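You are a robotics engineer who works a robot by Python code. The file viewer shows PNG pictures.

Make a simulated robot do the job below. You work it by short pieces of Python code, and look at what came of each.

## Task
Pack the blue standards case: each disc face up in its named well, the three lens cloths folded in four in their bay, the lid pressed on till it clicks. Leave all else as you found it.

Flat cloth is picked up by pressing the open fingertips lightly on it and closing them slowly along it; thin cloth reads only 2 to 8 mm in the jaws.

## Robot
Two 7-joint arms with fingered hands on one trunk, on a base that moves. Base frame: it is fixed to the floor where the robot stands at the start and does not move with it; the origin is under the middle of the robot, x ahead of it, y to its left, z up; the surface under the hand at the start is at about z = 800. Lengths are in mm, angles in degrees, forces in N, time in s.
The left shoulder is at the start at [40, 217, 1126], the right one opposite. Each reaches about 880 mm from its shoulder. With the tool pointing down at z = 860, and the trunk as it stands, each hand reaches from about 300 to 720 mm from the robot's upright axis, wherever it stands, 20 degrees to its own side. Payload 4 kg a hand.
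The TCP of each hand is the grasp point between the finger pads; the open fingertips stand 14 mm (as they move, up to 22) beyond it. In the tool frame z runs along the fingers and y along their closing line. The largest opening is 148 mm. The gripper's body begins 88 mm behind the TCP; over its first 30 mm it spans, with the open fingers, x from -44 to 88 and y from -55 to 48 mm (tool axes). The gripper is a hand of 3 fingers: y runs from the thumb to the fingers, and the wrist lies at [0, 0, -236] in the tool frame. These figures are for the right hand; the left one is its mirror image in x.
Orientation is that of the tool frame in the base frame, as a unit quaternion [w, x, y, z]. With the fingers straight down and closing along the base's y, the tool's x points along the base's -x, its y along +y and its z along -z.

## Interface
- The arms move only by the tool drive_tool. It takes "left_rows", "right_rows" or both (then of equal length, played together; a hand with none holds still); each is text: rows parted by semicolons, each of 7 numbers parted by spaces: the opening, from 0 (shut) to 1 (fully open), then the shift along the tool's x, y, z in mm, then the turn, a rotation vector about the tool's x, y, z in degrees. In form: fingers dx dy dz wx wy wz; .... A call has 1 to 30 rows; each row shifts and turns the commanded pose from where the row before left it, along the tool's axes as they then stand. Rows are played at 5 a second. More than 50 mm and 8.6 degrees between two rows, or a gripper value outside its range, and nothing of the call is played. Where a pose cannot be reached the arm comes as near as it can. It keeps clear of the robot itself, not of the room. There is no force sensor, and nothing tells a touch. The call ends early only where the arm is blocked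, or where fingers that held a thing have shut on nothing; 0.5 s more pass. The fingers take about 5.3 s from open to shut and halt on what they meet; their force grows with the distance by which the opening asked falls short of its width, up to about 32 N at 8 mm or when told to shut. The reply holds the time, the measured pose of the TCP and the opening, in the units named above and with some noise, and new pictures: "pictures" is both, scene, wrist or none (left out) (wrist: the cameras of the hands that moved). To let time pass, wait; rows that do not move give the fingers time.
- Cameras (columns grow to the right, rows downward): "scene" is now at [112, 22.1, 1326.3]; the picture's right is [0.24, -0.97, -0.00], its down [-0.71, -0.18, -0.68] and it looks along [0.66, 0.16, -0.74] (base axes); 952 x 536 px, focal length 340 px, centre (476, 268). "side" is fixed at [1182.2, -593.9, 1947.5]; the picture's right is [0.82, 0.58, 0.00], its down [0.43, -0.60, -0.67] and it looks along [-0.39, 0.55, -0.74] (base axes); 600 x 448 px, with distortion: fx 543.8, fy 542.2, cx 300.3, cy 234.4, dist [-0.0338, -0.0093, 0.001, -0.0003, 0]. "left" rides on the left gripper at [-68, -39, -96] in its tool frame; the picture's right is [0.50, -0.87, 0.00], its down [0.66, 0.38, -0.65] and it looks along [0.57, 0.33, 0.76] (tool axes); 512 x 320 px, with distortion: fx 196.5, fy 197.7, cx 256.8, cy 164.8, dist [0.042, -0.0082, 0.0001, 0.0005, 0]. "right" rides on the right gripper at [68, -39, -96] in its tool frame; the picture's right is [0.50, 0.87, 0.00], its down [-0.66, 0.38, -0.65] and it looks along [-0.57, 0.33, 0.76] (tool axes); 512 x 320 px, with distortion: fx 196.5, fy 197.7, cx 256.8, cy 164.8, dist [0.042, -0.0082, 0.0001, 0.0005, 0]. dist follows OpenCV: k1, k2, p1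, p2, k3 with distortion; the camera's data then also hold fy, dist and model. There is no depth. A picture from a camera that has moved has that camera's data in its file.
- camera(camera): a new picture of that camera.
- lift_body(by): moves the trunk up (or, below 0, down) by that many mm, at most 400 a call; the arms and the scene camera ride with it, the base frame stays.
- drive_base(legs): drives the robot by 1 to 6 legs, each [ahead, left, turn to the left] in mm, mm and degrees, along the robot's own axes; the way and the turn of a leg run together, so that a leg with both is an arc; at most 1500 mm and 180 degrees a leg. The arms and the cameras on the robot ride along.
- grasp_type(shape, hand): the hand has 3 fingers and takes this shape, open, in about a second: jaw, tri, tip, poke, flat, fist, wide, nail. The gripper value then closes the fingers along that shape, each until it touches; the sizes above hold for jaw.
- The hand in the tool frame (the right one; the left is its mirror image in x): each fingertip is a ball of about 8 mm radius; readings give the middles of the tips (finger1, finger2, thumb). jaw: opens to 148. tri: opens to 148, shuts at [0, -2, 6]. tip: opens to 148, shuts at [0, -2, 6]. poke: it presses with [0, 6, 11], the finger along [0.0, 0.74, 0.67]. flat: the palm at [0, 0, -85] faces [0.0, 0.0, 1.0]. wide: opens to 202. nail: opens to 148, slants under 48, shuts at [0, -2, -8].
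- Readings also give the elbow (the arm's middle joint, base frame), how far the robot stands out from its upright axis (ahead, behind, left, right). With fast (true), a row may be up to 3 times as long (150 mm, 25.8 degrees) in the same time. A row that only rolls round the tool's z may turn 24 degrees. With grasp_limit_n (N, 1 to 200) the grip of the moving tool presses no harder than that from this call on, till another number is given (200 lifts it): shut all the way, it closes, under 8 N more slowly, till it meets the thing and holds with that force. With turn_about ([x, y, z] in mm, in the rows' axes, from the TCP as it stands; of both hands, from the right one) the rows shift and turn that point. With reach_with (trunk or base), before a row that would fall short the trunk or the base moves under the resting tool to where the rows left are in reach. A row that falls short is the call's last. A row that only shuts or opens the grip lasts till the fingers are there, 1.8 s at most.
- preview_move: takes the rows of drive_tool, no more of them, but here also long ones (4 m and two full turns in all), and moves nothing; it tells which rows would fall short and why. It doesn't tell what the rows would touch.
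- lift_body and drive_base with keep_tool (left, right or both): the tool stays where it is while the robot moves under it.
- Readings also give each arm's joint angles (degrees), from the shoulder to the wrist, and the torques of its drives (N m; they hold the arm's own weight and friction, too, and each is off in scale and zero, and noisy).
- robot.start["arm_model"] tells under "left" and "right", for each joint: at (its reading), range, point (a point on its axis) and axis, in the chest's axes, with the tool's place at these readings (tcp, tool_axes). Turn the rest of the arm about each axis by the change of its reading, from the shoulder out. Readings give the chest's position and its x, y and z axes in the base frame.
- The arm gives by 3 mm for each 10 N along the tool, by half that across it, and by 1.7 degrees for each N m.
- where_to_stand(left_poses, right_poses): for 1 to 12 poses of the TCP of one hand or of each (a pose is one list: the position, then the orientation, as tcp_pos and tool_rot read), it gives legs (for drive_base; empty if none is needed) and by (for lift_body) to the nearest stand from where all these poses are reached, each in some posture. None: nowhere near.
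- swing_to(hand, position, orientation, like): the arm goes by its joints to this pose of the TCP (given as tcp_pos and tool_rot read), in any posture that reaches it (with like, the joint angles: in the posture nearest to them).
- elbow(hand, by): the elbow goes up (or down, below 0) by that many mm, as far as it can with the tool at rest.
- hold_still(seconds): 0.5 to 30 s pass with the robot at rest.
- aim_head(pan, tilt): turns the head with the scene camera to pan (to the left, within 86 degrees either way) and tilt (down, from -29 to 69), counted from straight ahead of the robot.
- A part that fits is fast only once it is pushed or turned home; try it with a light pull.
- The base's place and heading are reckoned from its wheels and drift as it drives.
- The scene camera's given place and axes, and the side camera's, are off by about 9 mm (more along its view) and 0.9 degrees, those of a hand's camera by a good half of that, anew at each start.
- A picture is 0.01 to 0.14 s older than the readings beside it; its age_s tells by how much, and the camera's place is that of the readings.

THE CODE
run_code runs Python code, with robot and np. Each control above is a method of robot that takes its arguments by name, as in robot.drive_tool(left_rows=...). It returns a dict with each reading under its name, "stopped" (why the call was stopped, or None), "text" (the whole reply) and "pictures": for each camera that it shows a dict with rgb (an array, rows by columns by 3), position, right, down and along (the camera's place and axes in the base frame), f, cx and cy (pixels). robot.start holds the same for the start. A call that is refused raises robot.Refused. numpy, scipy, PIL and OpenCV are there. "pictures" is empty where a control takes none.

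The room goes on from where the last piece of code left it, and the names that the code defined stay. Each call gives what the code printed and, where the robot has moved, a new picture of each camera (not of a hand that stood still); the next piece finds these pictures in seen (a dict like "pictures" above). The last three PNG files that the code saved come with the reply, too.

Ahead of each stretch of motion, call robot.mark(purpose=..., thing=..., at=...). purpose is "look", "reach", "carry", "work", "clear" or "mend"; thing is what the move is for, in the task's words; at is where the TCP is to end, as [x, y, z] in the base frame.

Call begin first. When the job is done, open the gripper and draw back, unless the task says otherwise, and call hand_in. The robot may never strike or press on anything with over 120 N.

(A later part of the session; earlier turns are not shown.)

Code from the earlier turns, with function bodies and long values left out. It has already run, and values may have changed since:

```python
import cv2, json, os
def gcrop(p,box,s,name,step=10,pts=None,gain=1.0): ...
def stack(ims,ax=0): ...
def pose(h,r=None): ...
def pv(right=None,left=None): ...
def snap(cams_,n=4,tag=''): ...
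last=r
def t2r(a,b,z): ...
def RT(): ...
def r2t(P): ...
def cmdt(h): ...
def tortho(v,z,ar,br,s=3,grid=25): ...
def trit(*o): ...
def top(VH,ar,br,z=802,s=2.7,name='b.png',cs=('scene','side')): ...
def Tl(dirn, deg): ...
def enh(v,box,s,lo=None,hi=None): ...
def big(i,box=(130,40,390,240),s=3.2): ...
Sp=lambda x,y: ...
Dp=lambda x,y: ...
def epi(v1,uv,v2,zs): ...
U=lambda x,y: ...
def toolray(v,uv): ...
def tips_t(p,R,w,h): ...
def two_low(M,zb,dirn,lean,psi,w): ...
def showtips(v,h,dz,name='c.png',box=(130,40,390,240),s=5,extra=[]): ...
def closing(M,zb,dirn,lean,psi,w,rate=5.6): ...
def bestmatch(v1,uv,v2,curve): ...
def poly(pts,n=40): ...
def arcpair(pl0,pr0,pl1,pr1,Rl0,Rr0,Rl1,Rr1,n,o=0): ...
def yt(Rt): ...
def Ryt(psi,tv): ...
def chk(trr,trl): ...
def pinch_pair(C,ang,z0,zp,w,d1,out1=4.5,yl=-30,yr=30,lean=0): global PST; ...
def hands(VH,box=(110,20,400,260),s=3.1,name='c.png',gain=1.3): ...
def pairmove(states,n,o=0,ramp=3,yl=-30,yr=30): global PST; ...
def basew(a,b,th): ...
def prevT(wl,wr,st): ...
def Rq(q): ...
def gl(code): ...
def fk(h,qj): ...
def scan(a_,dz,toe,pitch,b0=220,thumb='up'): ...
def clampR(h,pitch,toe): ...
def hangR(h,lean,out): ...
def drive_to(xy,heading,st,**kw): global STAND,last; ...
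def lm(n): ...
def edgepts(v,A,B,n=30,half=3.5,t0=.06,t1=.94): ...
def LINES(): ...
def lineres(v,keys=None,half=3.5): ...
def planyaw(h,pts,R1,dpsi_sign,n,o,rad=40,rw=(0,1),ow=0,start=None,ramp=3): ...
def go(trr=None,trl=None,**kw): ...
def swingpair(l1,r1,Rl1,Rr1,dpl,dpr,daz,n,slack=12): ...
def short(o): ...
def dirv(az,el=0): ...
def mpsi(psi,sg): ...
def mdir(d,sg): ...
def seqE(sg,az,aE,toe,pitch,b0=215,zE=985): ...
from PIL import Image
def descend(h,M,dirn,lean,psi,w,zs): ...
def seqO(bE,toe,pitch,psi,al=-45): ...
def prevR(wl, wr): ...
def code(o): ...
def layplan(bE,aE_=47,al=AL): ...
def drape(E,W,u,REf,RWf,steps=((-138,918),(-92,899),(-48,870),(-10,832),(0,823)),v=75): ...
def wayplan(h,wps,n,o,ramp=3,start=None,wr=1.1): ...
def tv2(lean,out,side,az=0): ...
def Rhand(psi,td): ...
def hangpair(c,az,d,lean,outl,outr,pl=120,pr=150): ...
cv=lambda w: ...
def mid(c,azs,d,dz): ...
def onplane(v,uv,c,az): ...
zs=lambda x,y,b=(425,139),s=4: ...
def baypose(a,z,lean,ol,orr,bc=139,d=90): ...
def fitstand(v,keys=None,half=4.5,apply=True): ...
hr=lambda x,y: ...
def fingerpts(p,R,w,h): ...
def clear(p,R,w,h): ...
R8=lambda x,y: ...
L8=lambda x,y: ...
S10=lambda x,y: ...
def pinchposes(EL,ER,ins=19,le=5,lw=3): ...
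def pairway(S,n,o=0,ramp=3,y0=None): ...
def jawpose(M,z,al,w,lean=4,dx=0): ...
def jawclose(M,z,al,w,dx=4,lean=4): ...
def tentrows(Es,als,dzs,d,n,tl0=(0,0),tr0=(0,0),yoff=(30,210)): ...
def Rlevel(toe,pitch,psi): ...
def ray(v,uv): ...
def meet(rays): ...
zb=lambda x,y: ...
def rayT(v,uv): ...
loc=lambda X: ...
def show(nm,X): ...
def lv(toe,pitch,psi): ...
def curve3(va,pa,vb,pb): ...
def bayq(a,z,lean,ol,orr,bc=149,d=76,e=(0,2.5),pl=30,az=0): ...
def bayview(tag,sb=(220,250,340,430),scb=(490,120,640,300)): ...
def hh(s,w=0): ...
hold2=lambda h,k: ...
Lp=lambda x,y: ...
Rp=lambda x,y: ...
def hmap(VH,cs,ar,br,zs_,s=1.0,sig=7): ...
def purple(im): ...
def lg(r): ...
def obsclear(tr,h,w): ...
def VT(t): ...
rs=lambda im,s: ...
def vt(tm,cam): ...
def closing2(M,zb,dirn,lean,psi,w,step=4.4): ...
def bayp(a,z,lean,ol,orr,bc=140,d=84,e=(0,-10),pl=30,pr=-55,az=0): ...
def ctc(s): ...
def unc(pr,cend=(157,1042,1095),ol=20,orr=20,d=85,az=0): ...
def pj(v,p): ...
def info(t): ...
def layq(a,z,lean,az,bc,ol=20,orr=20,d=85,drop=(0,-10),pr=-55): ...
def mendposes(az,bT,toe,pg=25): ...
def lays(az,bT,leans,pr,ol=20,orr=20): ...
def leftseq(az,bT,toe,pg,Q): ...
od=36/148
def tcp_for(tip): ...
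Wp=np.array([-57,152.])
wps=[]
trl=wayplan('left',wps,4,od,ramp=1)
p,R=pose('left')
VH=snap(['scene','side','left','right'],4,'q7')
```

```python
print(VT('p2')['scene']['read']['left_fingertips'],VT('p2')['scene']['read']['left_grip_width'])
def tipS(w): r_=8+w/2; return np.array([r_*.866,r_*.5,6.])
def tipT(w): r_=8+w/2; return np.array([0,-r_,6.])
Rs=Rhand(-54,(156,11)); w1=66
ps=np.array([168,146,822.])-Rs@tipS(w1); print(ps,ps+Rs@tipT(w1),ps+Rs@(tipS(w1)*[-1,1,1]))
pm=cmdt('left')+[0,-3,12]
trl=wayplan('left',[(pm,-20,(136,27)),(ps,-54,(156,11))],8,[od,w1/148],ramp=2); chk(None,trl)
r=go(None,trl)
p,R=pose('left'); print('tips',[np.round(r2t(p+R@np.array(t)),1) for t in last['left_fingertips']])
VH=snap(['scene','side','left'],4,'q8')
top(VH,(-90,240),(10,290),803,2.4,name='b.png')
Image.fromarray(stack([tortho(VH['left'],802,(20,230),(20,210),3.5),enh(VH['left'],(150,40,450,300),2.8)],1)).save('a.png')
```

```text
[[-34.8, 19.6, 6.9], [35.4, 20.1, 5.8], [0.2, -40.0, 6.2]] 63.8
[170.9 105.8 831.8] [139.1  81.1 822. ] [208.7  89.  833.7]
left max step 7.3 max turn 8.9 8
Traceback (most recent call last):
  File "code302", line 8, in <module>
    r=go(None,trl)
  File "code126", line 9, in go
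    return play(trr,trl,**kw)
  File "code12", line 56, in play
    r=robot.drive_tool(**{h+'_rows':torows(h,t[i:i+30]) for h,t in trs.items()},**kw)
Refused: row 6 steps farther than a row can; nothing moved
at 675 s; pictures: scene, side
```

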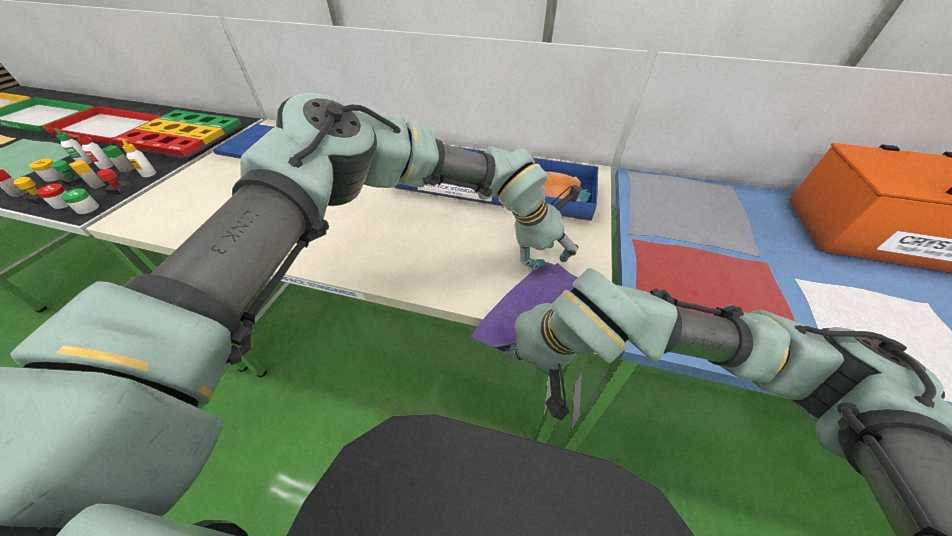

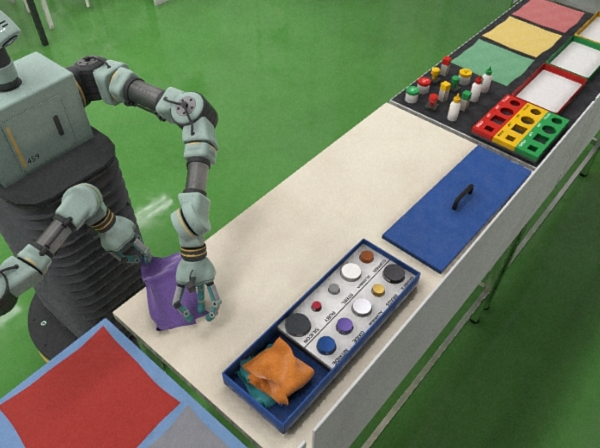

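```python
ps=np.array([168,146,829.])-Rs@tipS(w1)
trl=wayplan('left',[(pm,-20,(136,27)),(ps,-54,(156,11))],9,[od,w1/148],ramp=2); chk(None,trl)
r=go(None,trl)
p,R=pose('left'); print('tips',[np.round(r2t(p+R@np.array(t)),1) for t in last['left_fingertips']])
VH=snap(['scene','side','left'],4,'q8')
top(VH,(-90,240),(10,290),803,2.4,name='b.png')
Image.fromarray(stack([tortho(VH['left'],802,(20,230),(20,210),3.5),enh(VH['left'],(150,40,450,300),2.8)],1)).save('a.png')
```

```text
left max step 7.0 max turn 8.0 9
left t 677.0 tcp [ 548.5 -157.2  838.5] err [ 0.6 -0.3 -0.3] [ 0.2 -0.1 -0. ] w 66.9 tips [[-35.1, 19.4, 5.5], [36.9, 21.3, 5.8], [-0.4, -40.5, 6.3]] q [98, -5, -124, 50, -85, 70, -114]
["left joints allow a turn about the tool's z of: [50.0, -290.0]"]
tips [array([208.1,  88.4, 840.8]), array([168.4, 147.4, 828.9]), array([140.4,  80.8, 828.4])]
at 677 s; pictures: scene, left, side, b.png, a.png
```

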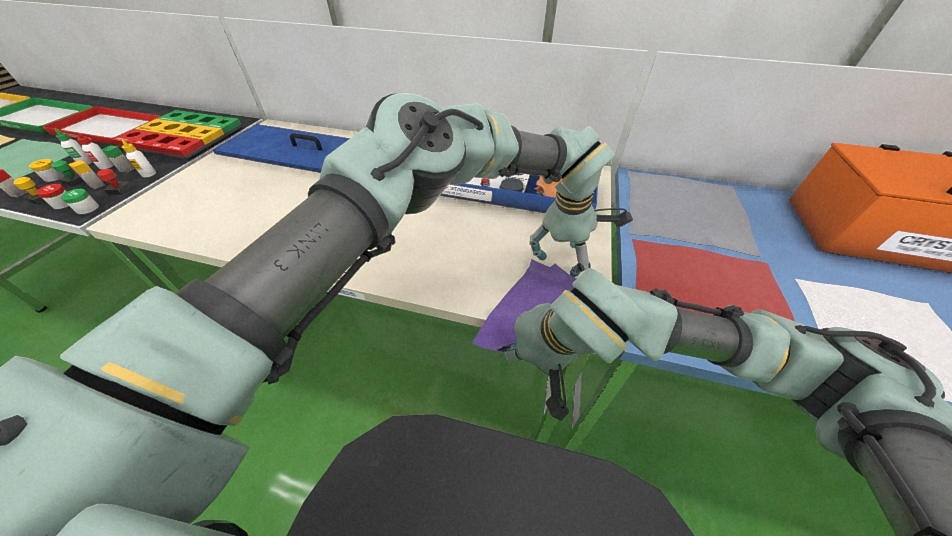

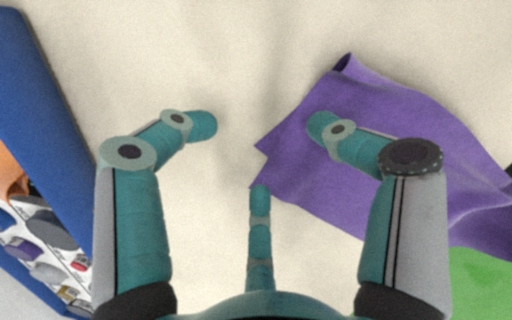

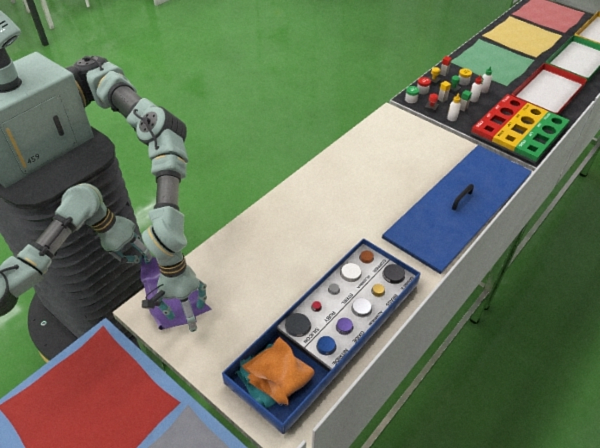

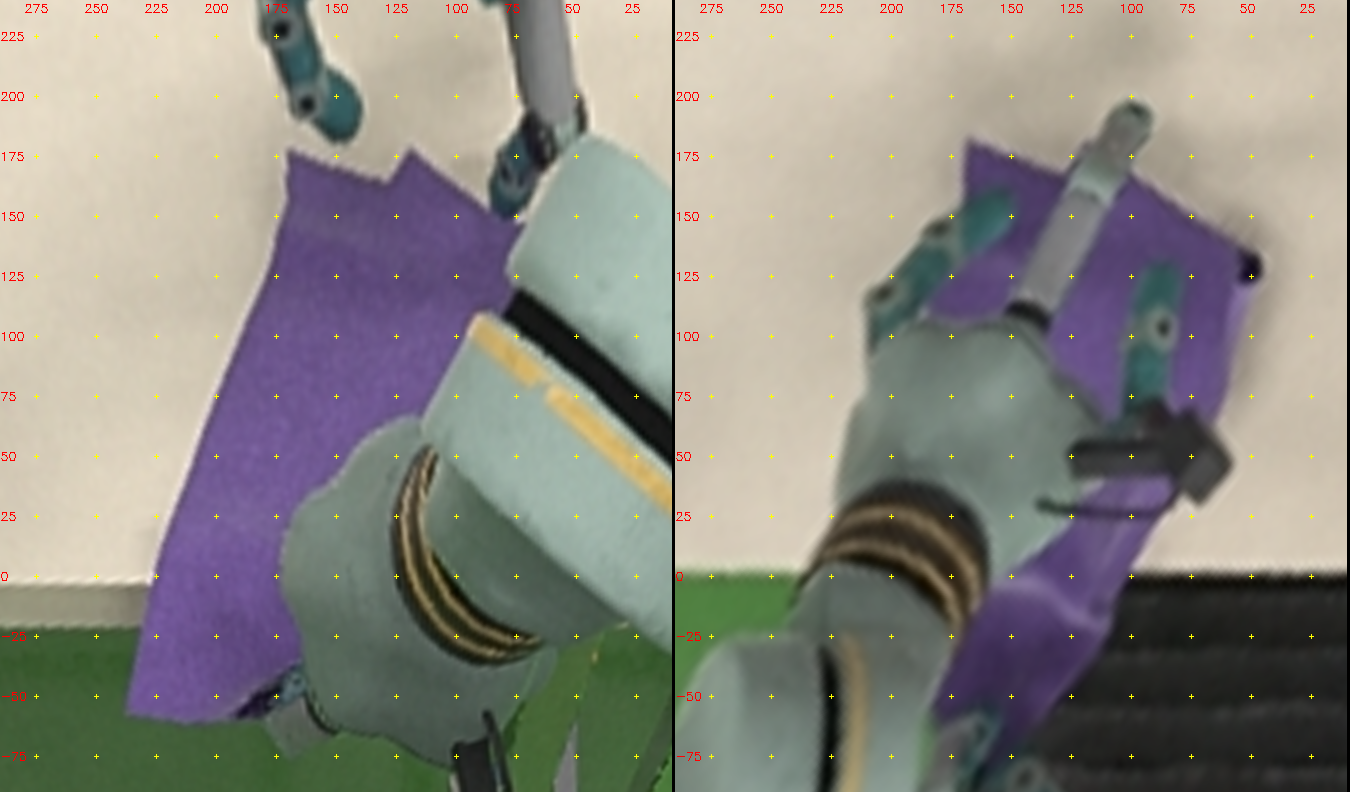

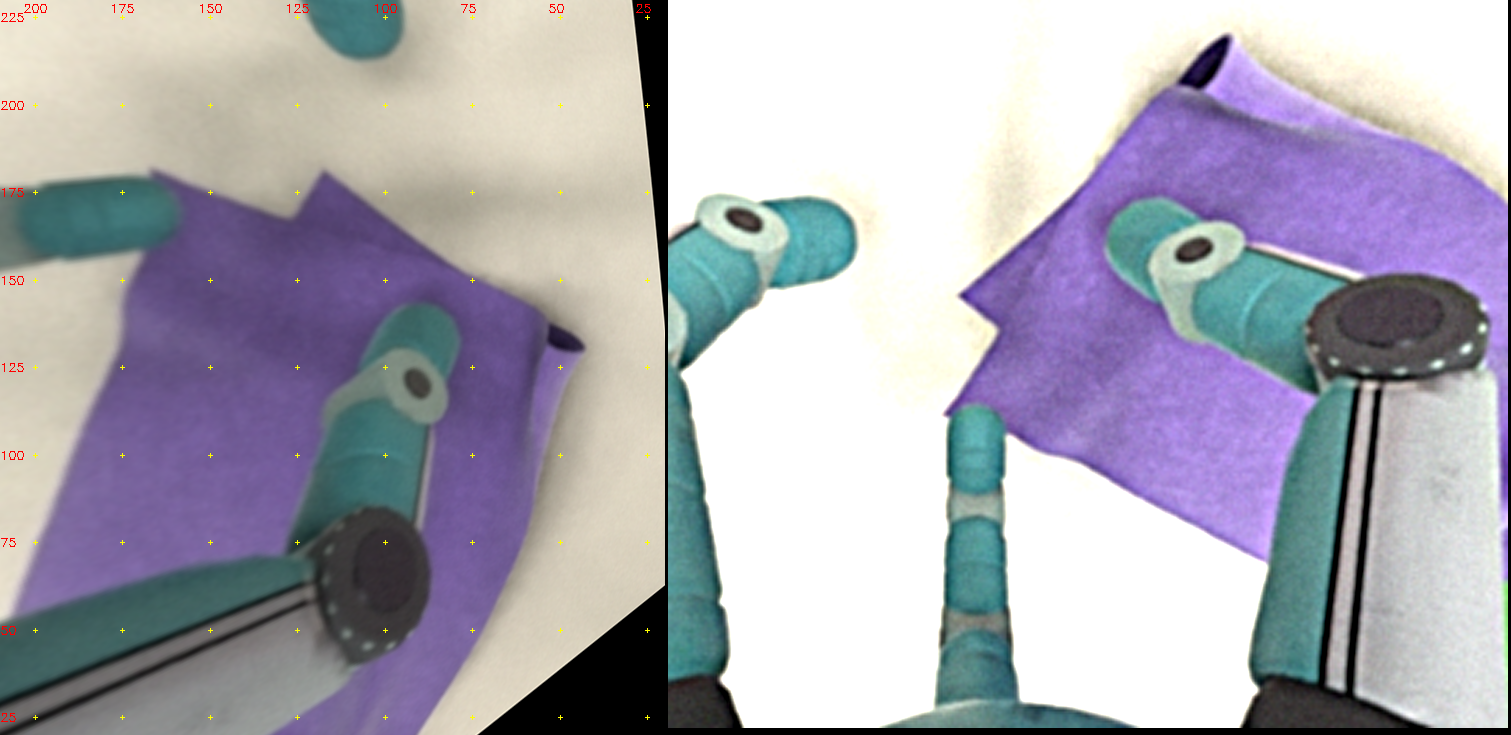

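```python
ims=[]
for t,c in(('p2','left'),('p3','left'),('p4','left'),('p5','left'),('p2','right'),('p3','right'),('p4','right'),('k5','left')):
    v=VT(t)[c]; rd=v['read']; print(t,c,rd[c+'_fingertips'],r2t(np.array(rd[c+'_tcp_pos']))[2])
    ims.append(cv2.resize(v['rgb'][60:230,160:360],None,fx=2.3,fy=2.3,interpolation=cv2.INTER_CUBIC))
Image.fromarray(np.clip(stack([stack(ims[:4],1),stack(ims[4:],1)],0)*1.3,0,255).astype(np.uint8)).quantize(220).save('a.png')
```

```text
p2 left [[-34.8, 19.6, 6.9], [35.4, 20.1, 5.8], [0.2, -40.0, 6.2]] 822.8
p3 left [[-2.8, 3.3, 6.8], [5.5, -3.3, 8.2], [0.4, -11.7, 6.2]] 817.0
p4 left [[-22.3, 12.6, 5.7], [22.3, 12.1, 5.8], [0.4, -26.0, 6.2]] 837.1
p5 left [[-4.8, 2.7, 1.2], [6.0, 0.7, 2.0], [0.4, -7.5, 2.1]] 814.5
p2 right [[35.2, 20.1, 6.2], [-35.0, 19.5, 5.5], [-0.7, -40.7, 5.8]] 823.0
p3 right [[4.9, 6.3, 7.6], [-10.1, 5.9, 6.2], [0.5, -3.1, 7.5]] 816.7
p4 right [[4.9, 6.3, 7.6], [-10.1, 5.9, 6.2], [0.5, -3.1, 7.5]] 860.8
k5 left [[-9.9, 5.2, 5.6], [5.9, 3.1, 7.5], [0.2, -9.5, 5.9]] 815.9
at 677 s; pictures: a.png
```

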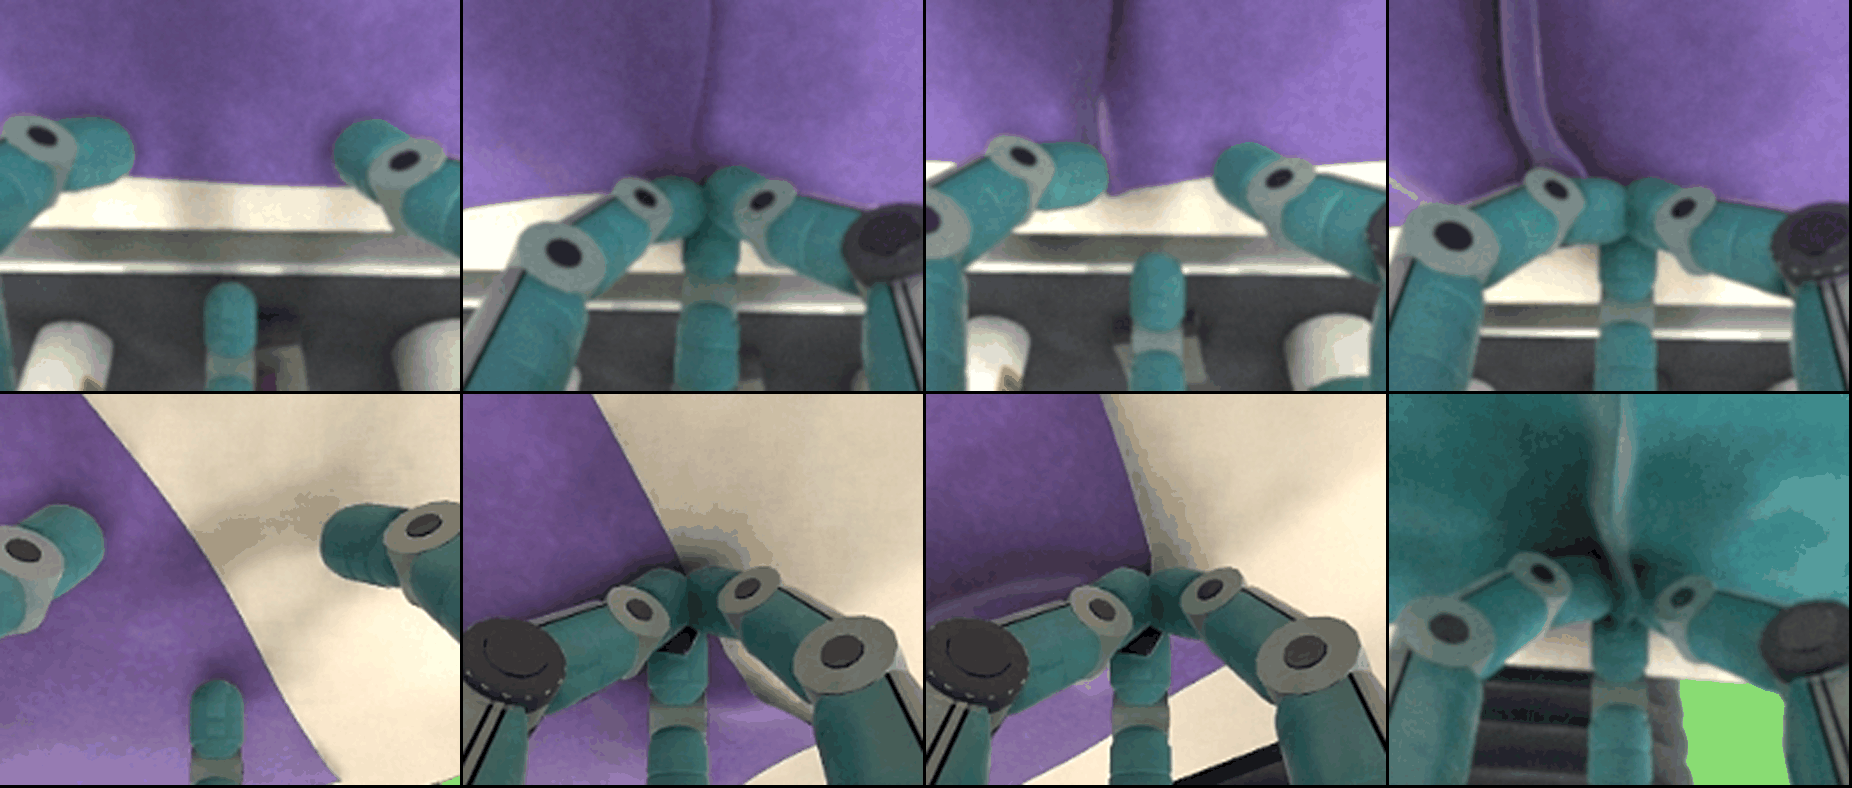

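```python
psi=-79; w1=51; M0=np.array([135.5,160.]); M1=np.array([112.,167.5]); ZB=798.3
p_,R_=two_low(M0,ZB,251,4,psi,w1); print(p_,np.round(tips_t(p_,R_,w1,'left'),1))
tra=wayplan('left',[(p_+[6,-14,20],psi+4,(230,4)),(p_+[0,0,7],psi,(251,4)),(p_,psi,(251,4))],8,w1/148,ramp=2)
tra+=[tra[-1]]
n=10; trb=[]
for i in range(n):
    wi=max(w1-5.6*(i+.5),0); f=min(1,(1-wi/w1)+.06); p,R=two_low(M0+(M1-M0)*f,ZB,251,4,psi,wi); trb.append((0,t2r(*p),RT()@R))
trb+=[trb[-1]]*2
chk(None,tra+trb)
robot.mark(purpose='mend',thing='purple lens cloth (lift its top layer square)',at=[float(x) for x in trb[-1][1]])
r=go(None,tra+trb,grasp_limit_n=14)
VH=snap(['scene','side','left'],4,'q9')
top(VH,(-90,240),(10,290),803,2.4,name='b.png')
Image.fromarray(enh(VH['left'],(100,0,450,260),3)).save('a.png')
```

```text
[140.8 175.4 814.5] [[151.8 207.4 810.8]
 [162.9 150.6 807.3]
 [108.1 169.4 807.3]]
left max step 14.2 max turn 5.7 21
left t 681.4 tcp [498.3 -85.8 816.8] err [1.3 0.6 3.2] [-0.1 -0.4  0.1] w 0.0 tips [[-7.9, 6.5, 6.6], [8.4, 4.6, 8.9], [-0.1, -7.7, 6.0]] q [99, 1, -125, 64, -90, 78, -137]
["left joints allow a turn about the tool's z of: [30.0, -310.0]"]
at 682 s; pictures: scene, left, side, b.png, a.png
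```

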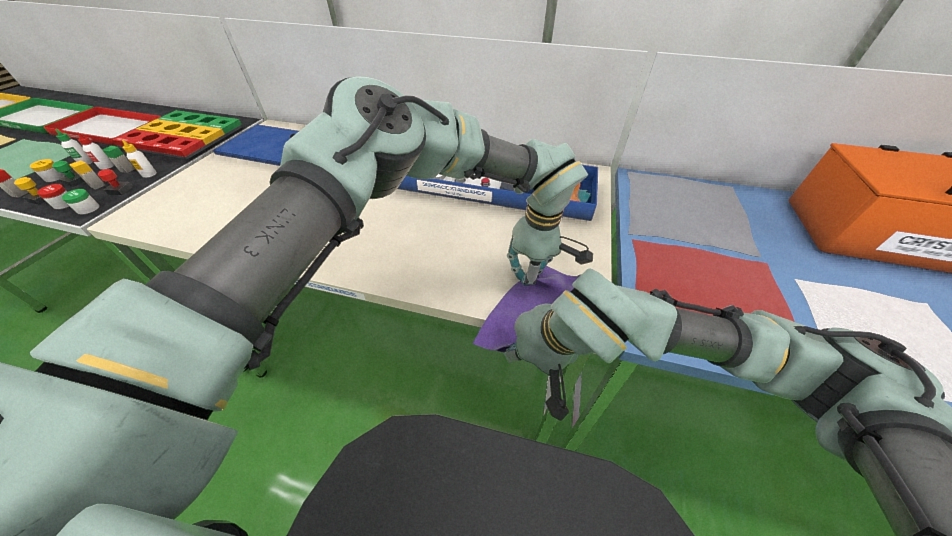

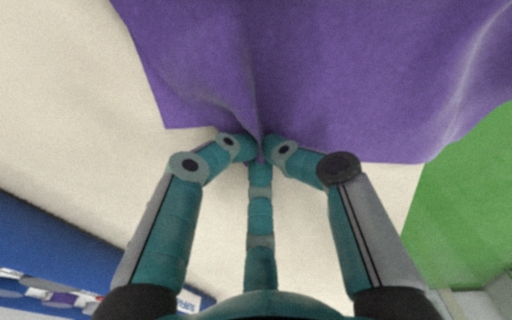

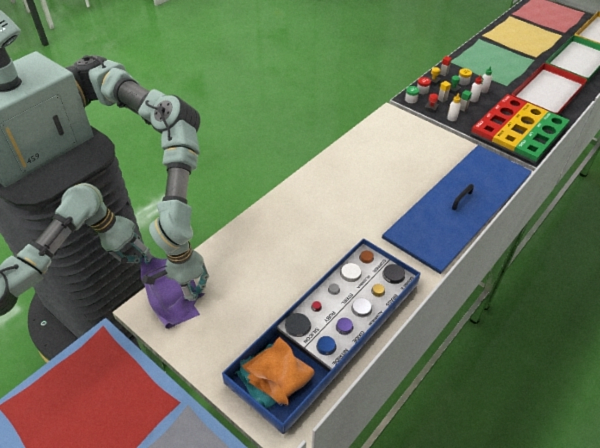

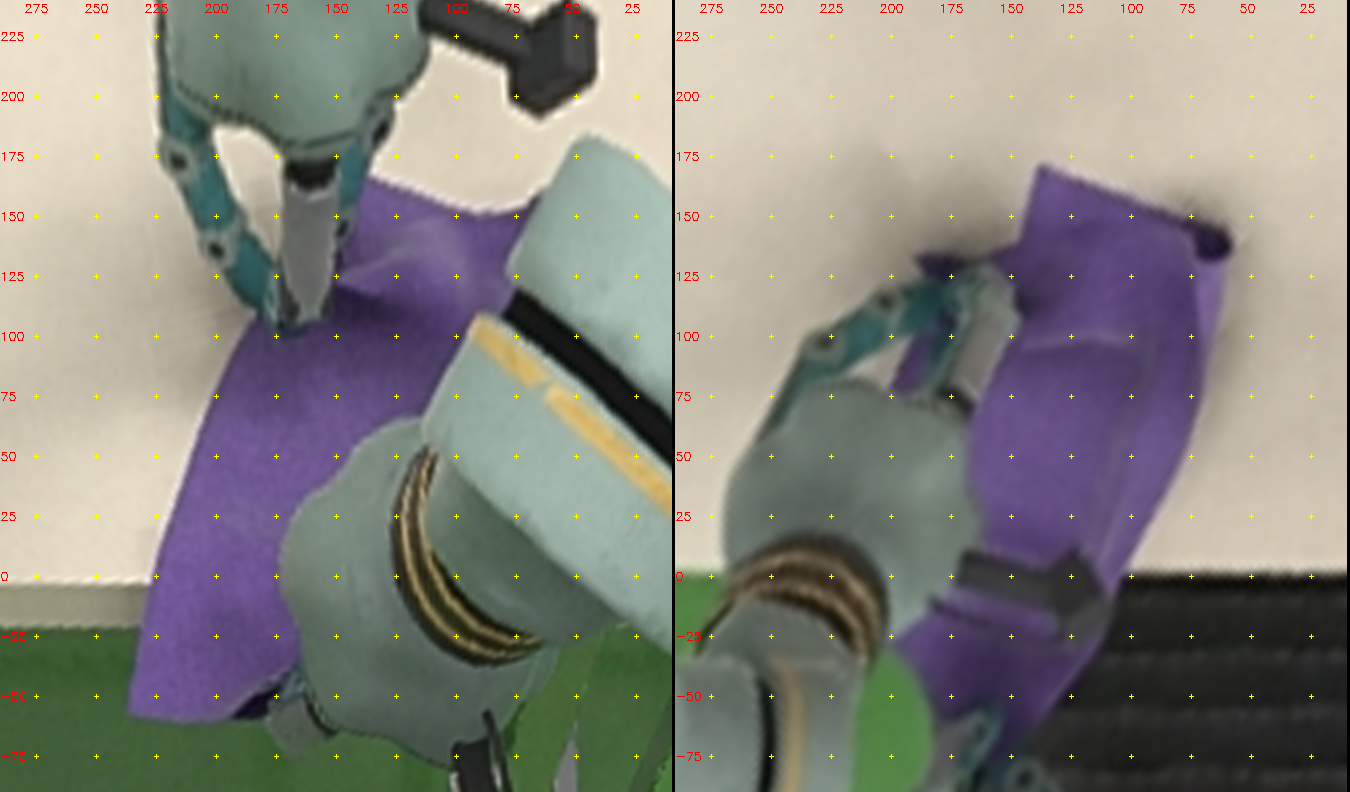

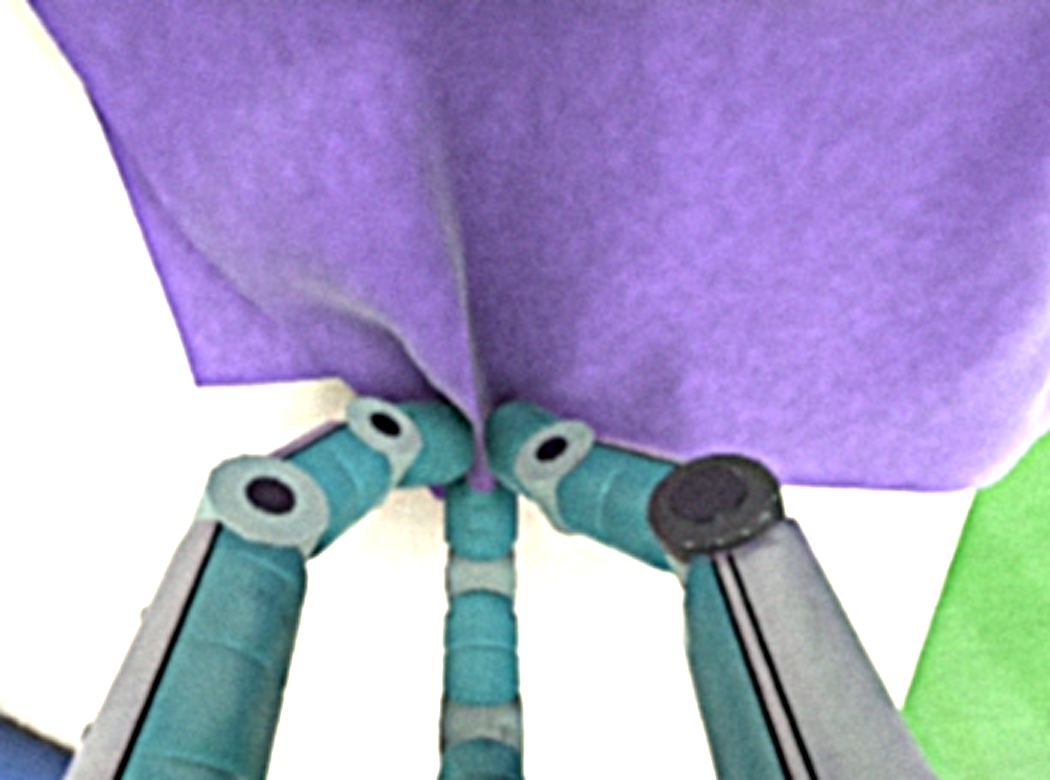

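```python
trl=wayplan('left',[((111,167,840),-80,(251,4)),((102,140,872),-85,(251,3)),((96,117,868),-90,(251,2)),((103,123,846),-90,(251,2)),((108,133,828),-88,(251,3))],14,0,ramp=2); chk(None,trl)
r=go(None,trl)
VH=snap(['scene','side','left','right'],4,'q10')
top(VH,(-90,240),(10,290),803,2.4,name='b.png')
Image.fromarray(stack([enh(VH['left'],(60,0,500,260),2.2),enh(VH['right'],(170,90,420,260),3)],1)).save('a.png')
```

```text
left max step 13.6 max turn 2.7 14
left t 685.0 tcp [ 487.9 -123.6  827.3] err [-0.2 -0.  -0.7] [0.3 0.  0. ] w 0.0 tips [[-7.7, 5.3, 6.7], [7.6, 4.4, 6.1], [-0.1, -7.7, 6.0]] q [100, -3, -124, 61, -89, 80, -146]
["left joints allow a turn about the tool's z of: [20.0, -320.0]"]
at 685 s; pictures: scene, left, side, b.png, a.png
```

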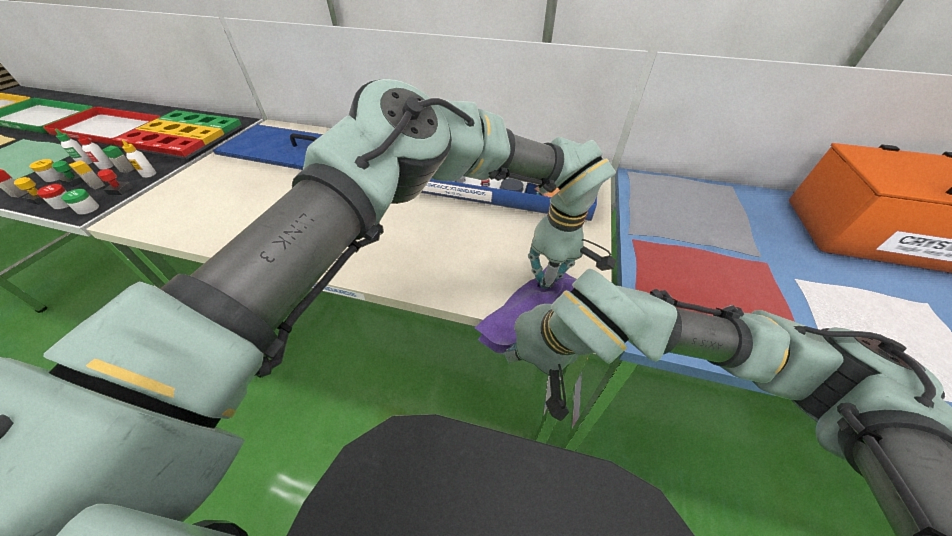

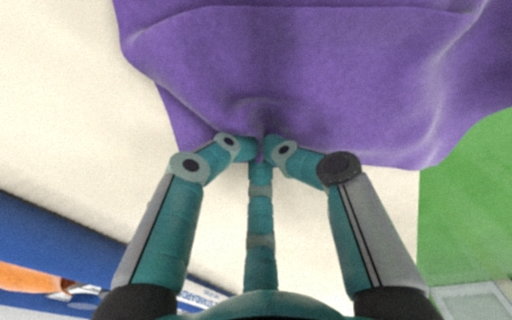

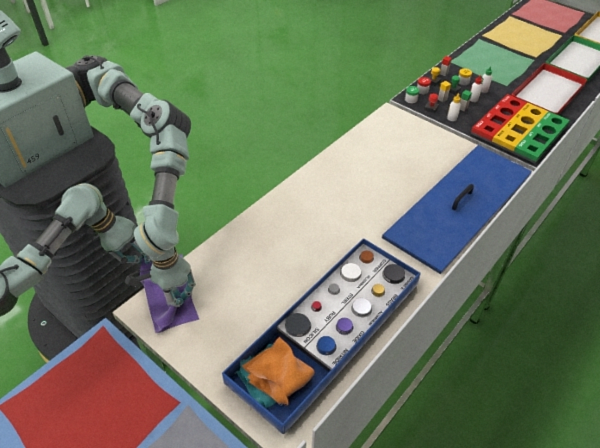

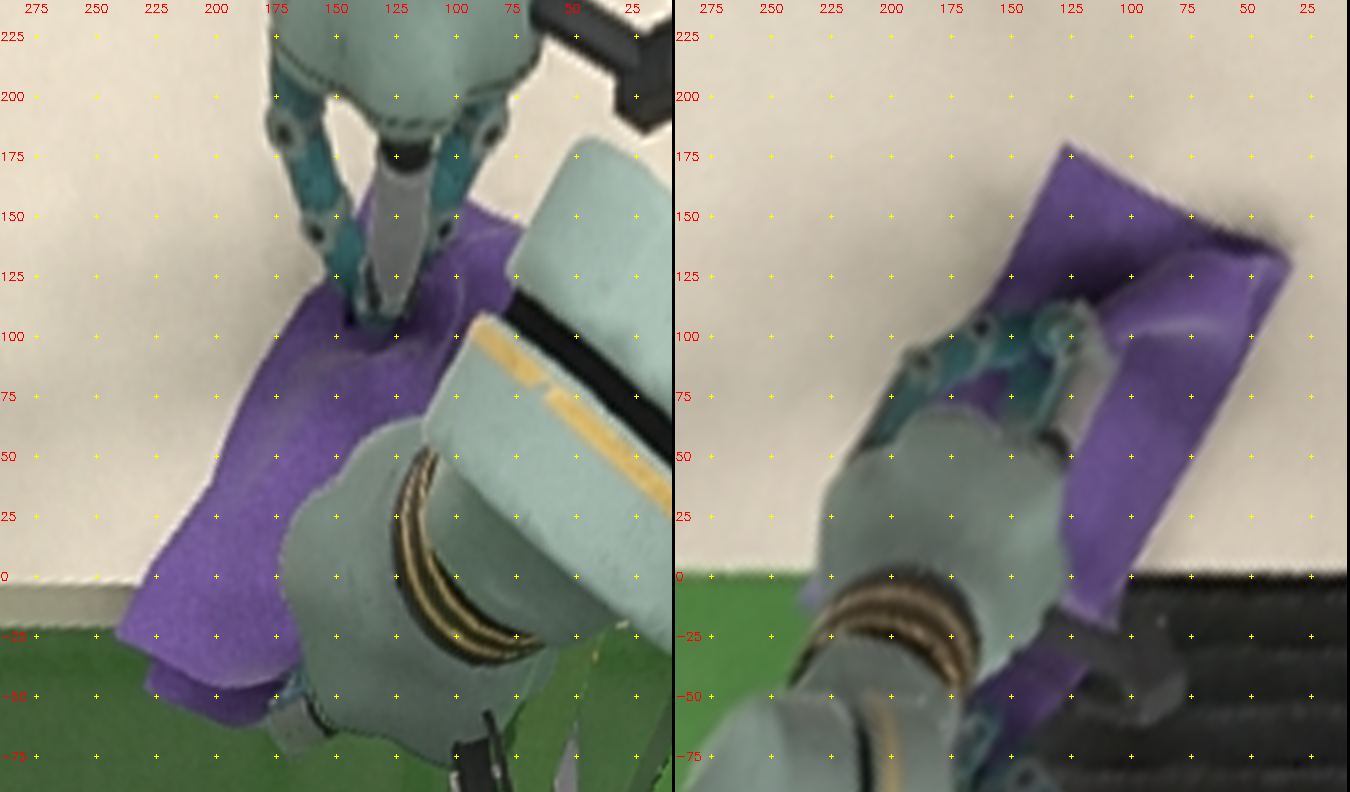

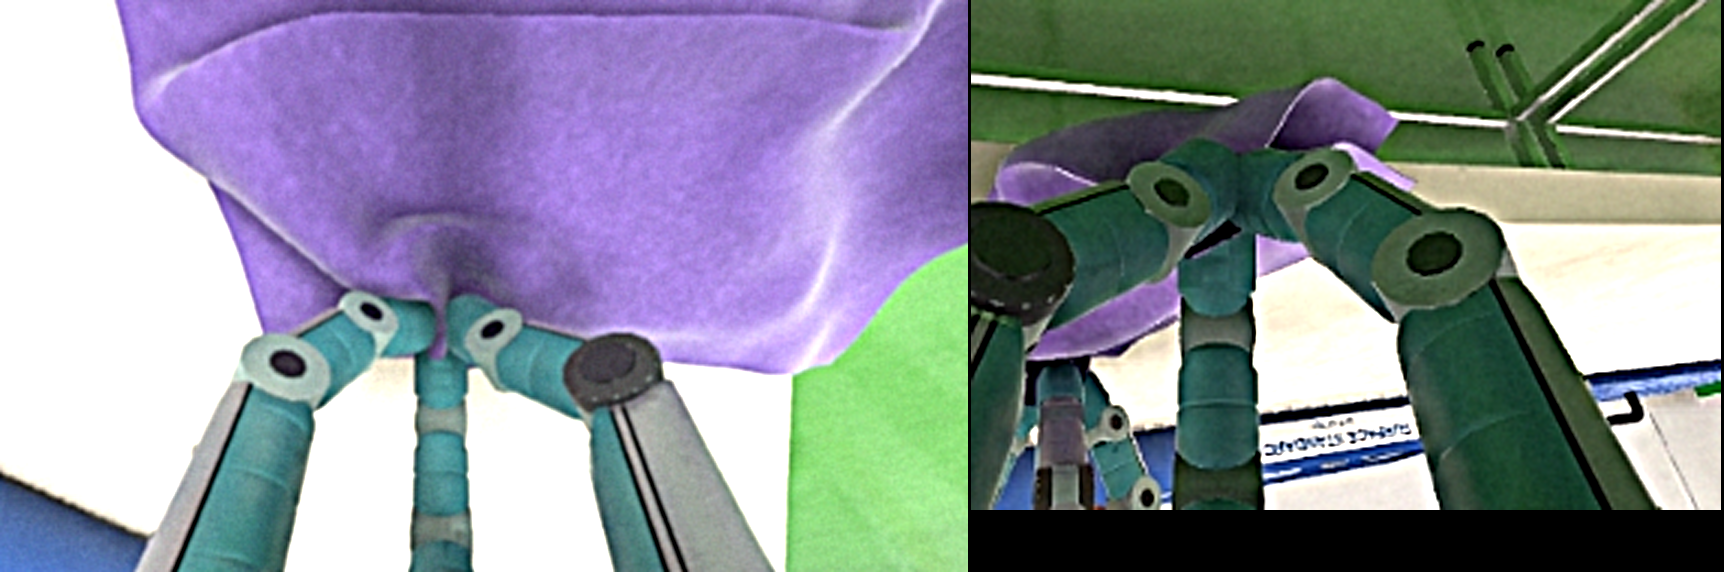

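```python
tr1=wayplan('left',[((108,139,822),-86,(251,3))],2,0,ramp=1)
tr2=wayplan('left',[((116,136,823),-86,(251,3))],5,34/148,ramp=1,start=tr1[-1][1:])
tr3=wayplan('left',[((120,140,850),-82,(200,5)),((100,185,885),-62,(150,14))],7,34/148,ramp=2,start=tr2[-1][1:])
chk(None,tr1+tr2+tr3)
r=go(None,tr1+tr2+tr3)
VH=snap(['scene','side','left','right'],4,'q11')
top(VH,(-90,240),(10,290),803,2.4,name='b.png')
Image.fromarray(stack([enh(VH['left'],(100,0,512,300),2.2),enh(VH['right'],(170,90,420,260),3)],1)).save('a.png')
```

```text
left max step 17.0 max turn 6.5 14
left t 688.4 tcp [485.7 -70.6 884.9] err [ 0.4  0.4 -0.1] [ 0.  -0.2  0.2] w 34.4 tips [[-20.8, 12.1, 6.1], [21.9, 12.2, 5.8], [0.6, -25.5, 6.1]] q [108, 16, -120, 90, -98, 64, -100]
["left joints allow a turn about the tool's z of: [70.0, -310.0]"]
at 688 s; pictures: scene, left, side, b.png, a.png
```

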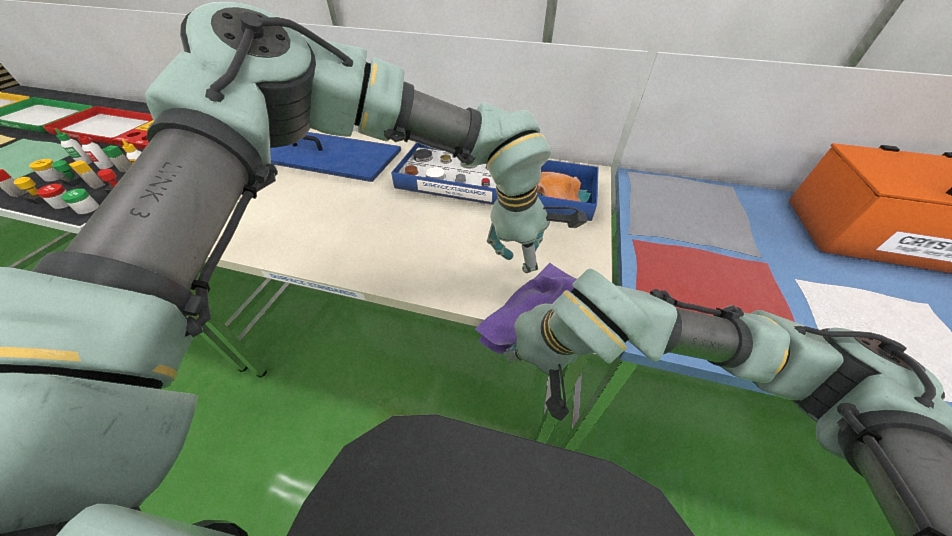

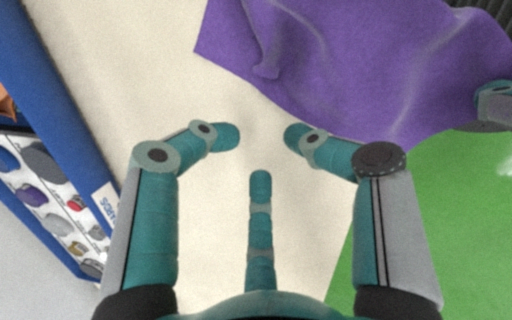

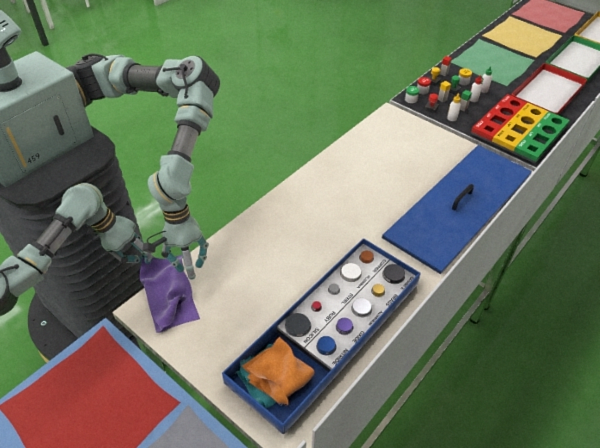

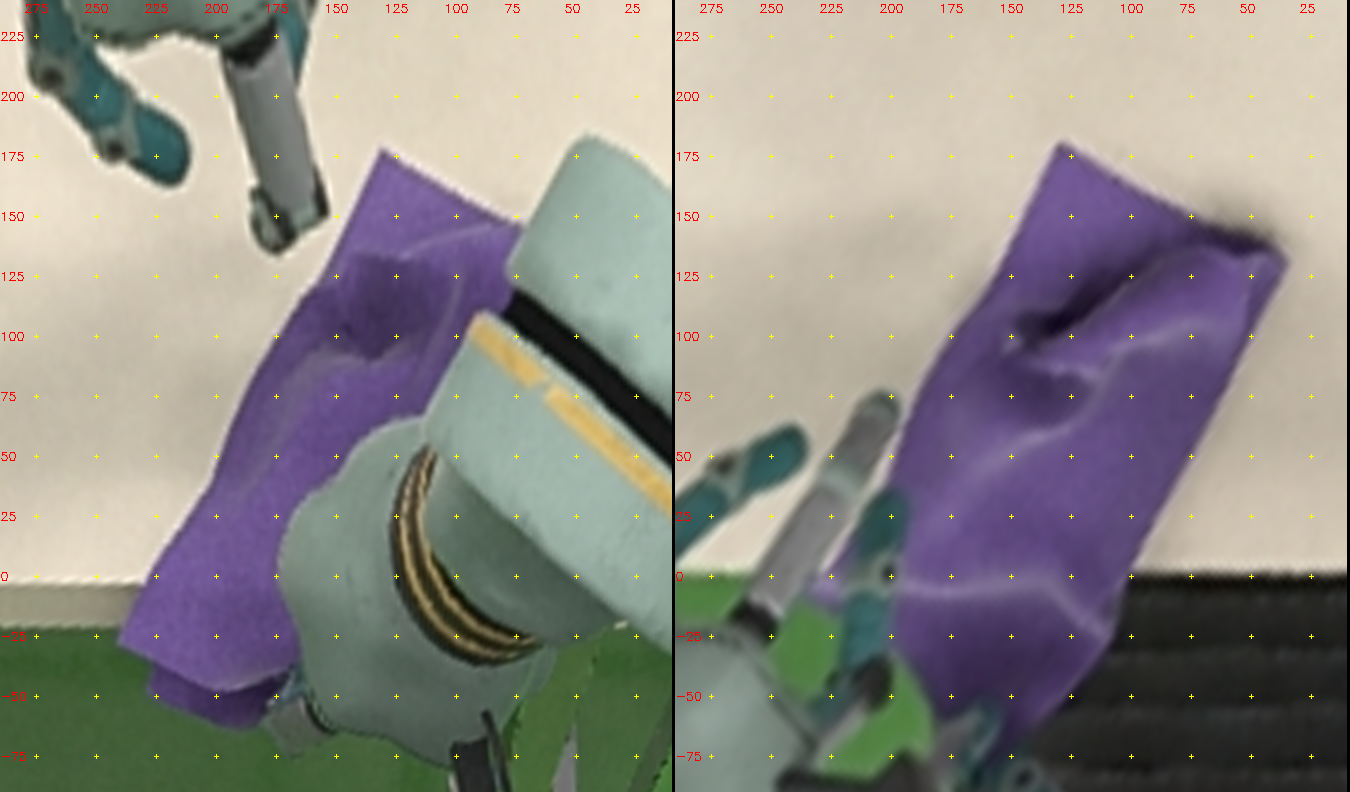

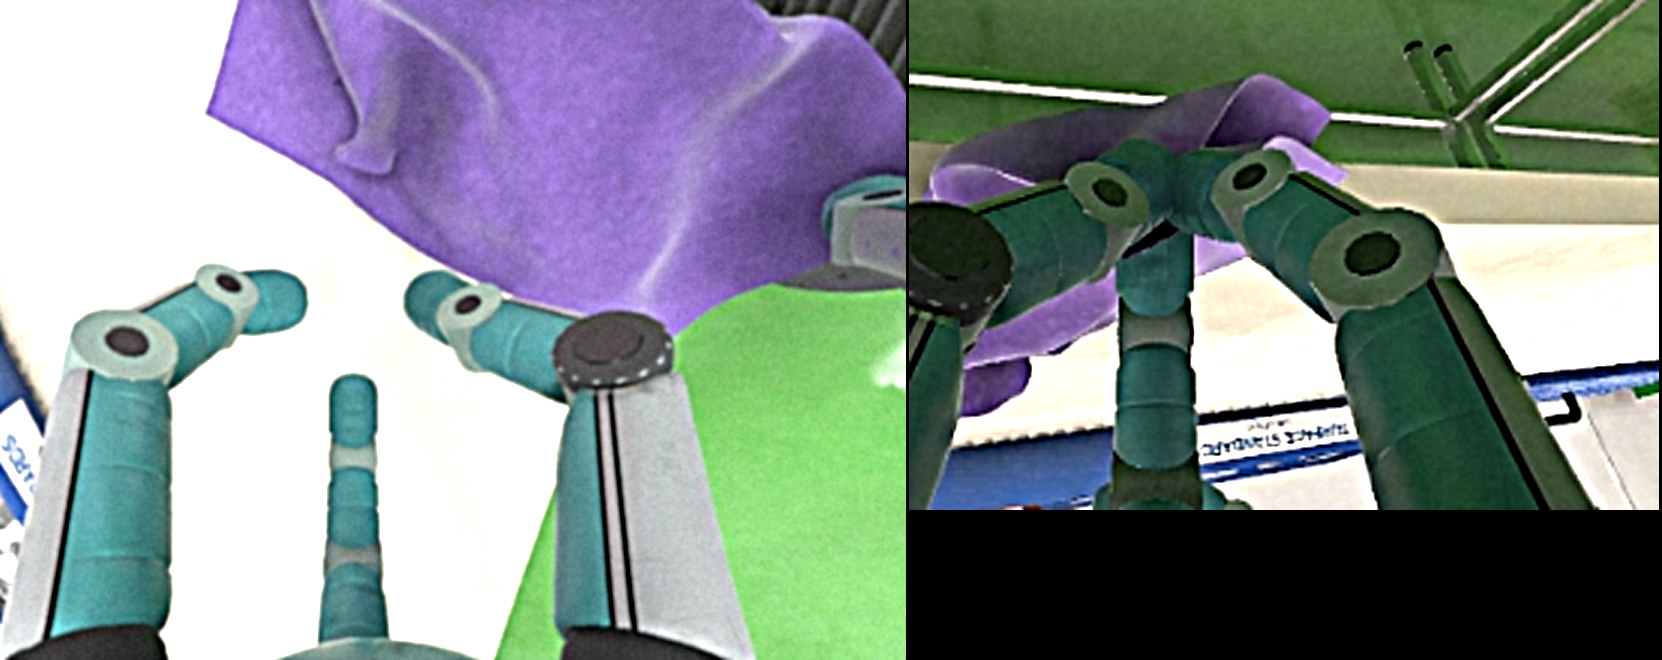

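```python
sc,sd,lf,rt=[VH[c] for c in('scene','side','left','right')]
gcrop(sc,(465,290,535,365),12,'a.png',step=5,gain=1.3)
gcrop(rt,(250,100,340,170),11,'b.png',step=5,gain=1.8)
print(trit((sc,(476,328.5)),(rt,(316,149.3))),trit((sc,(479,341.5)),(rt,(310,129.3))))
```

```text
(array([-18.2, 241.2, 790.6]), np.float64(0.1)) (array([-33.1, 230.2, 776.1]), np.float64(1.4))
at 688 s; pictures: a.png, b.png
```

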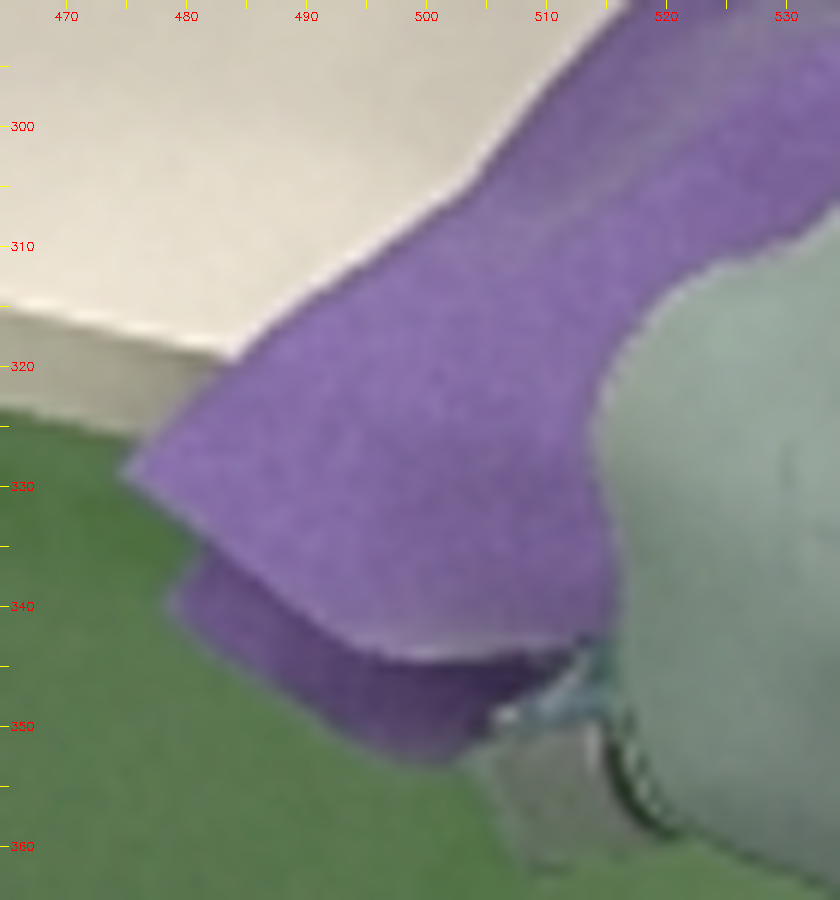

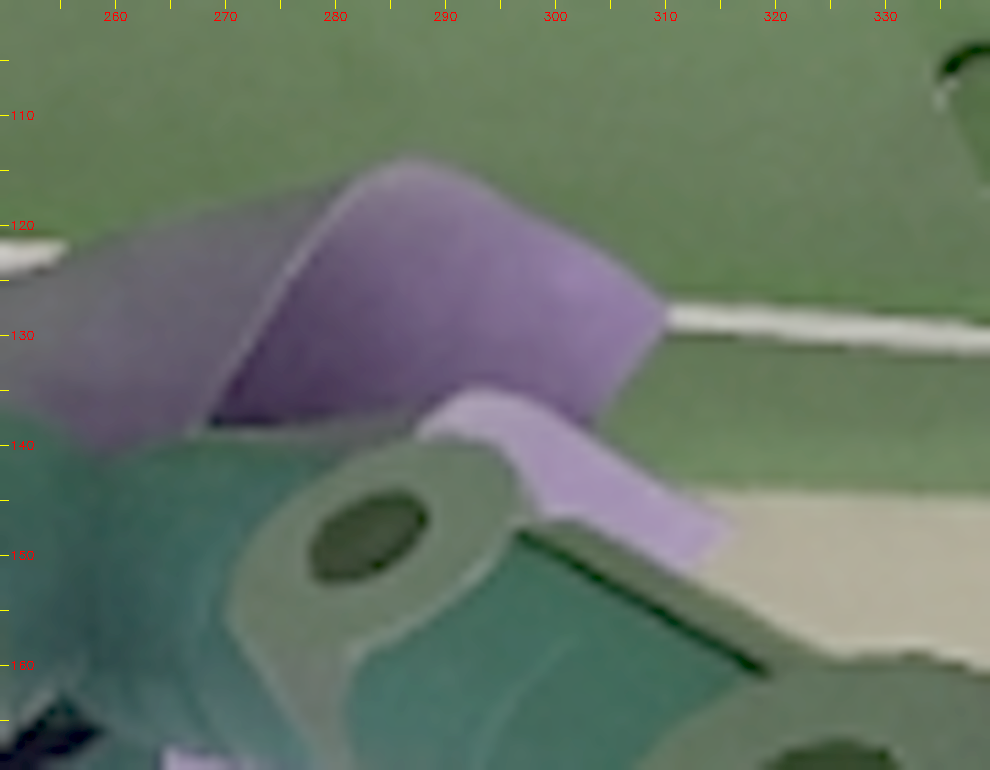

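```python
toe=-52; pg=20; wg=58
G=np.array([-19,207,799.]); Gp=G-dirv(toe)*52+[0,0,4]
trl=wayplan('left',[((30,245,885),-42,(135,38)),((-45,262,850),-27,(130,62)),(Gp,)+lv(toe,pg,30)],16,wg/148,ramp=3); chk(None,trl)
Rg=Rlevel(toe,pg,30); Rr=((-59.2,151,828),-12,(-137,24.4))
print(hh(((G,)+lv(toe,pg,30),Rr),0),np.round(tips_t(G,Rg,wg,'left')),np.round(tips_t(Gp,Rg,wg,'left')))
A_,ra=fingerpts(G,Rg,wg,'left'); B_,rb=fingerpts(np.array(Rr[0]),Rhand(*Rr[1:]),0,'right'); print((np.linalg.norm(A_[:,None]-B_[None],axis=2)-ra[:,None]-rb[None]).min())
tr2=wayplan('left',[(G,)+lv(toe,pg,30)],6,wg/148,start=trl[-1][1:])
print(pv(None,trl+tr2))
```

```text
left max step 19.9 max turn 6.3 16
28.2 [[-23. 213. 762.]
 [ 14. 217. 814.]
 [-37. 178. 814.]] [[-55. 254. 766.]
 [-18. 258. 818.]
 [-69. 219. 818.]]
6.803541840828988
every row is in reach
at 688 s; pictures: scene, side
```

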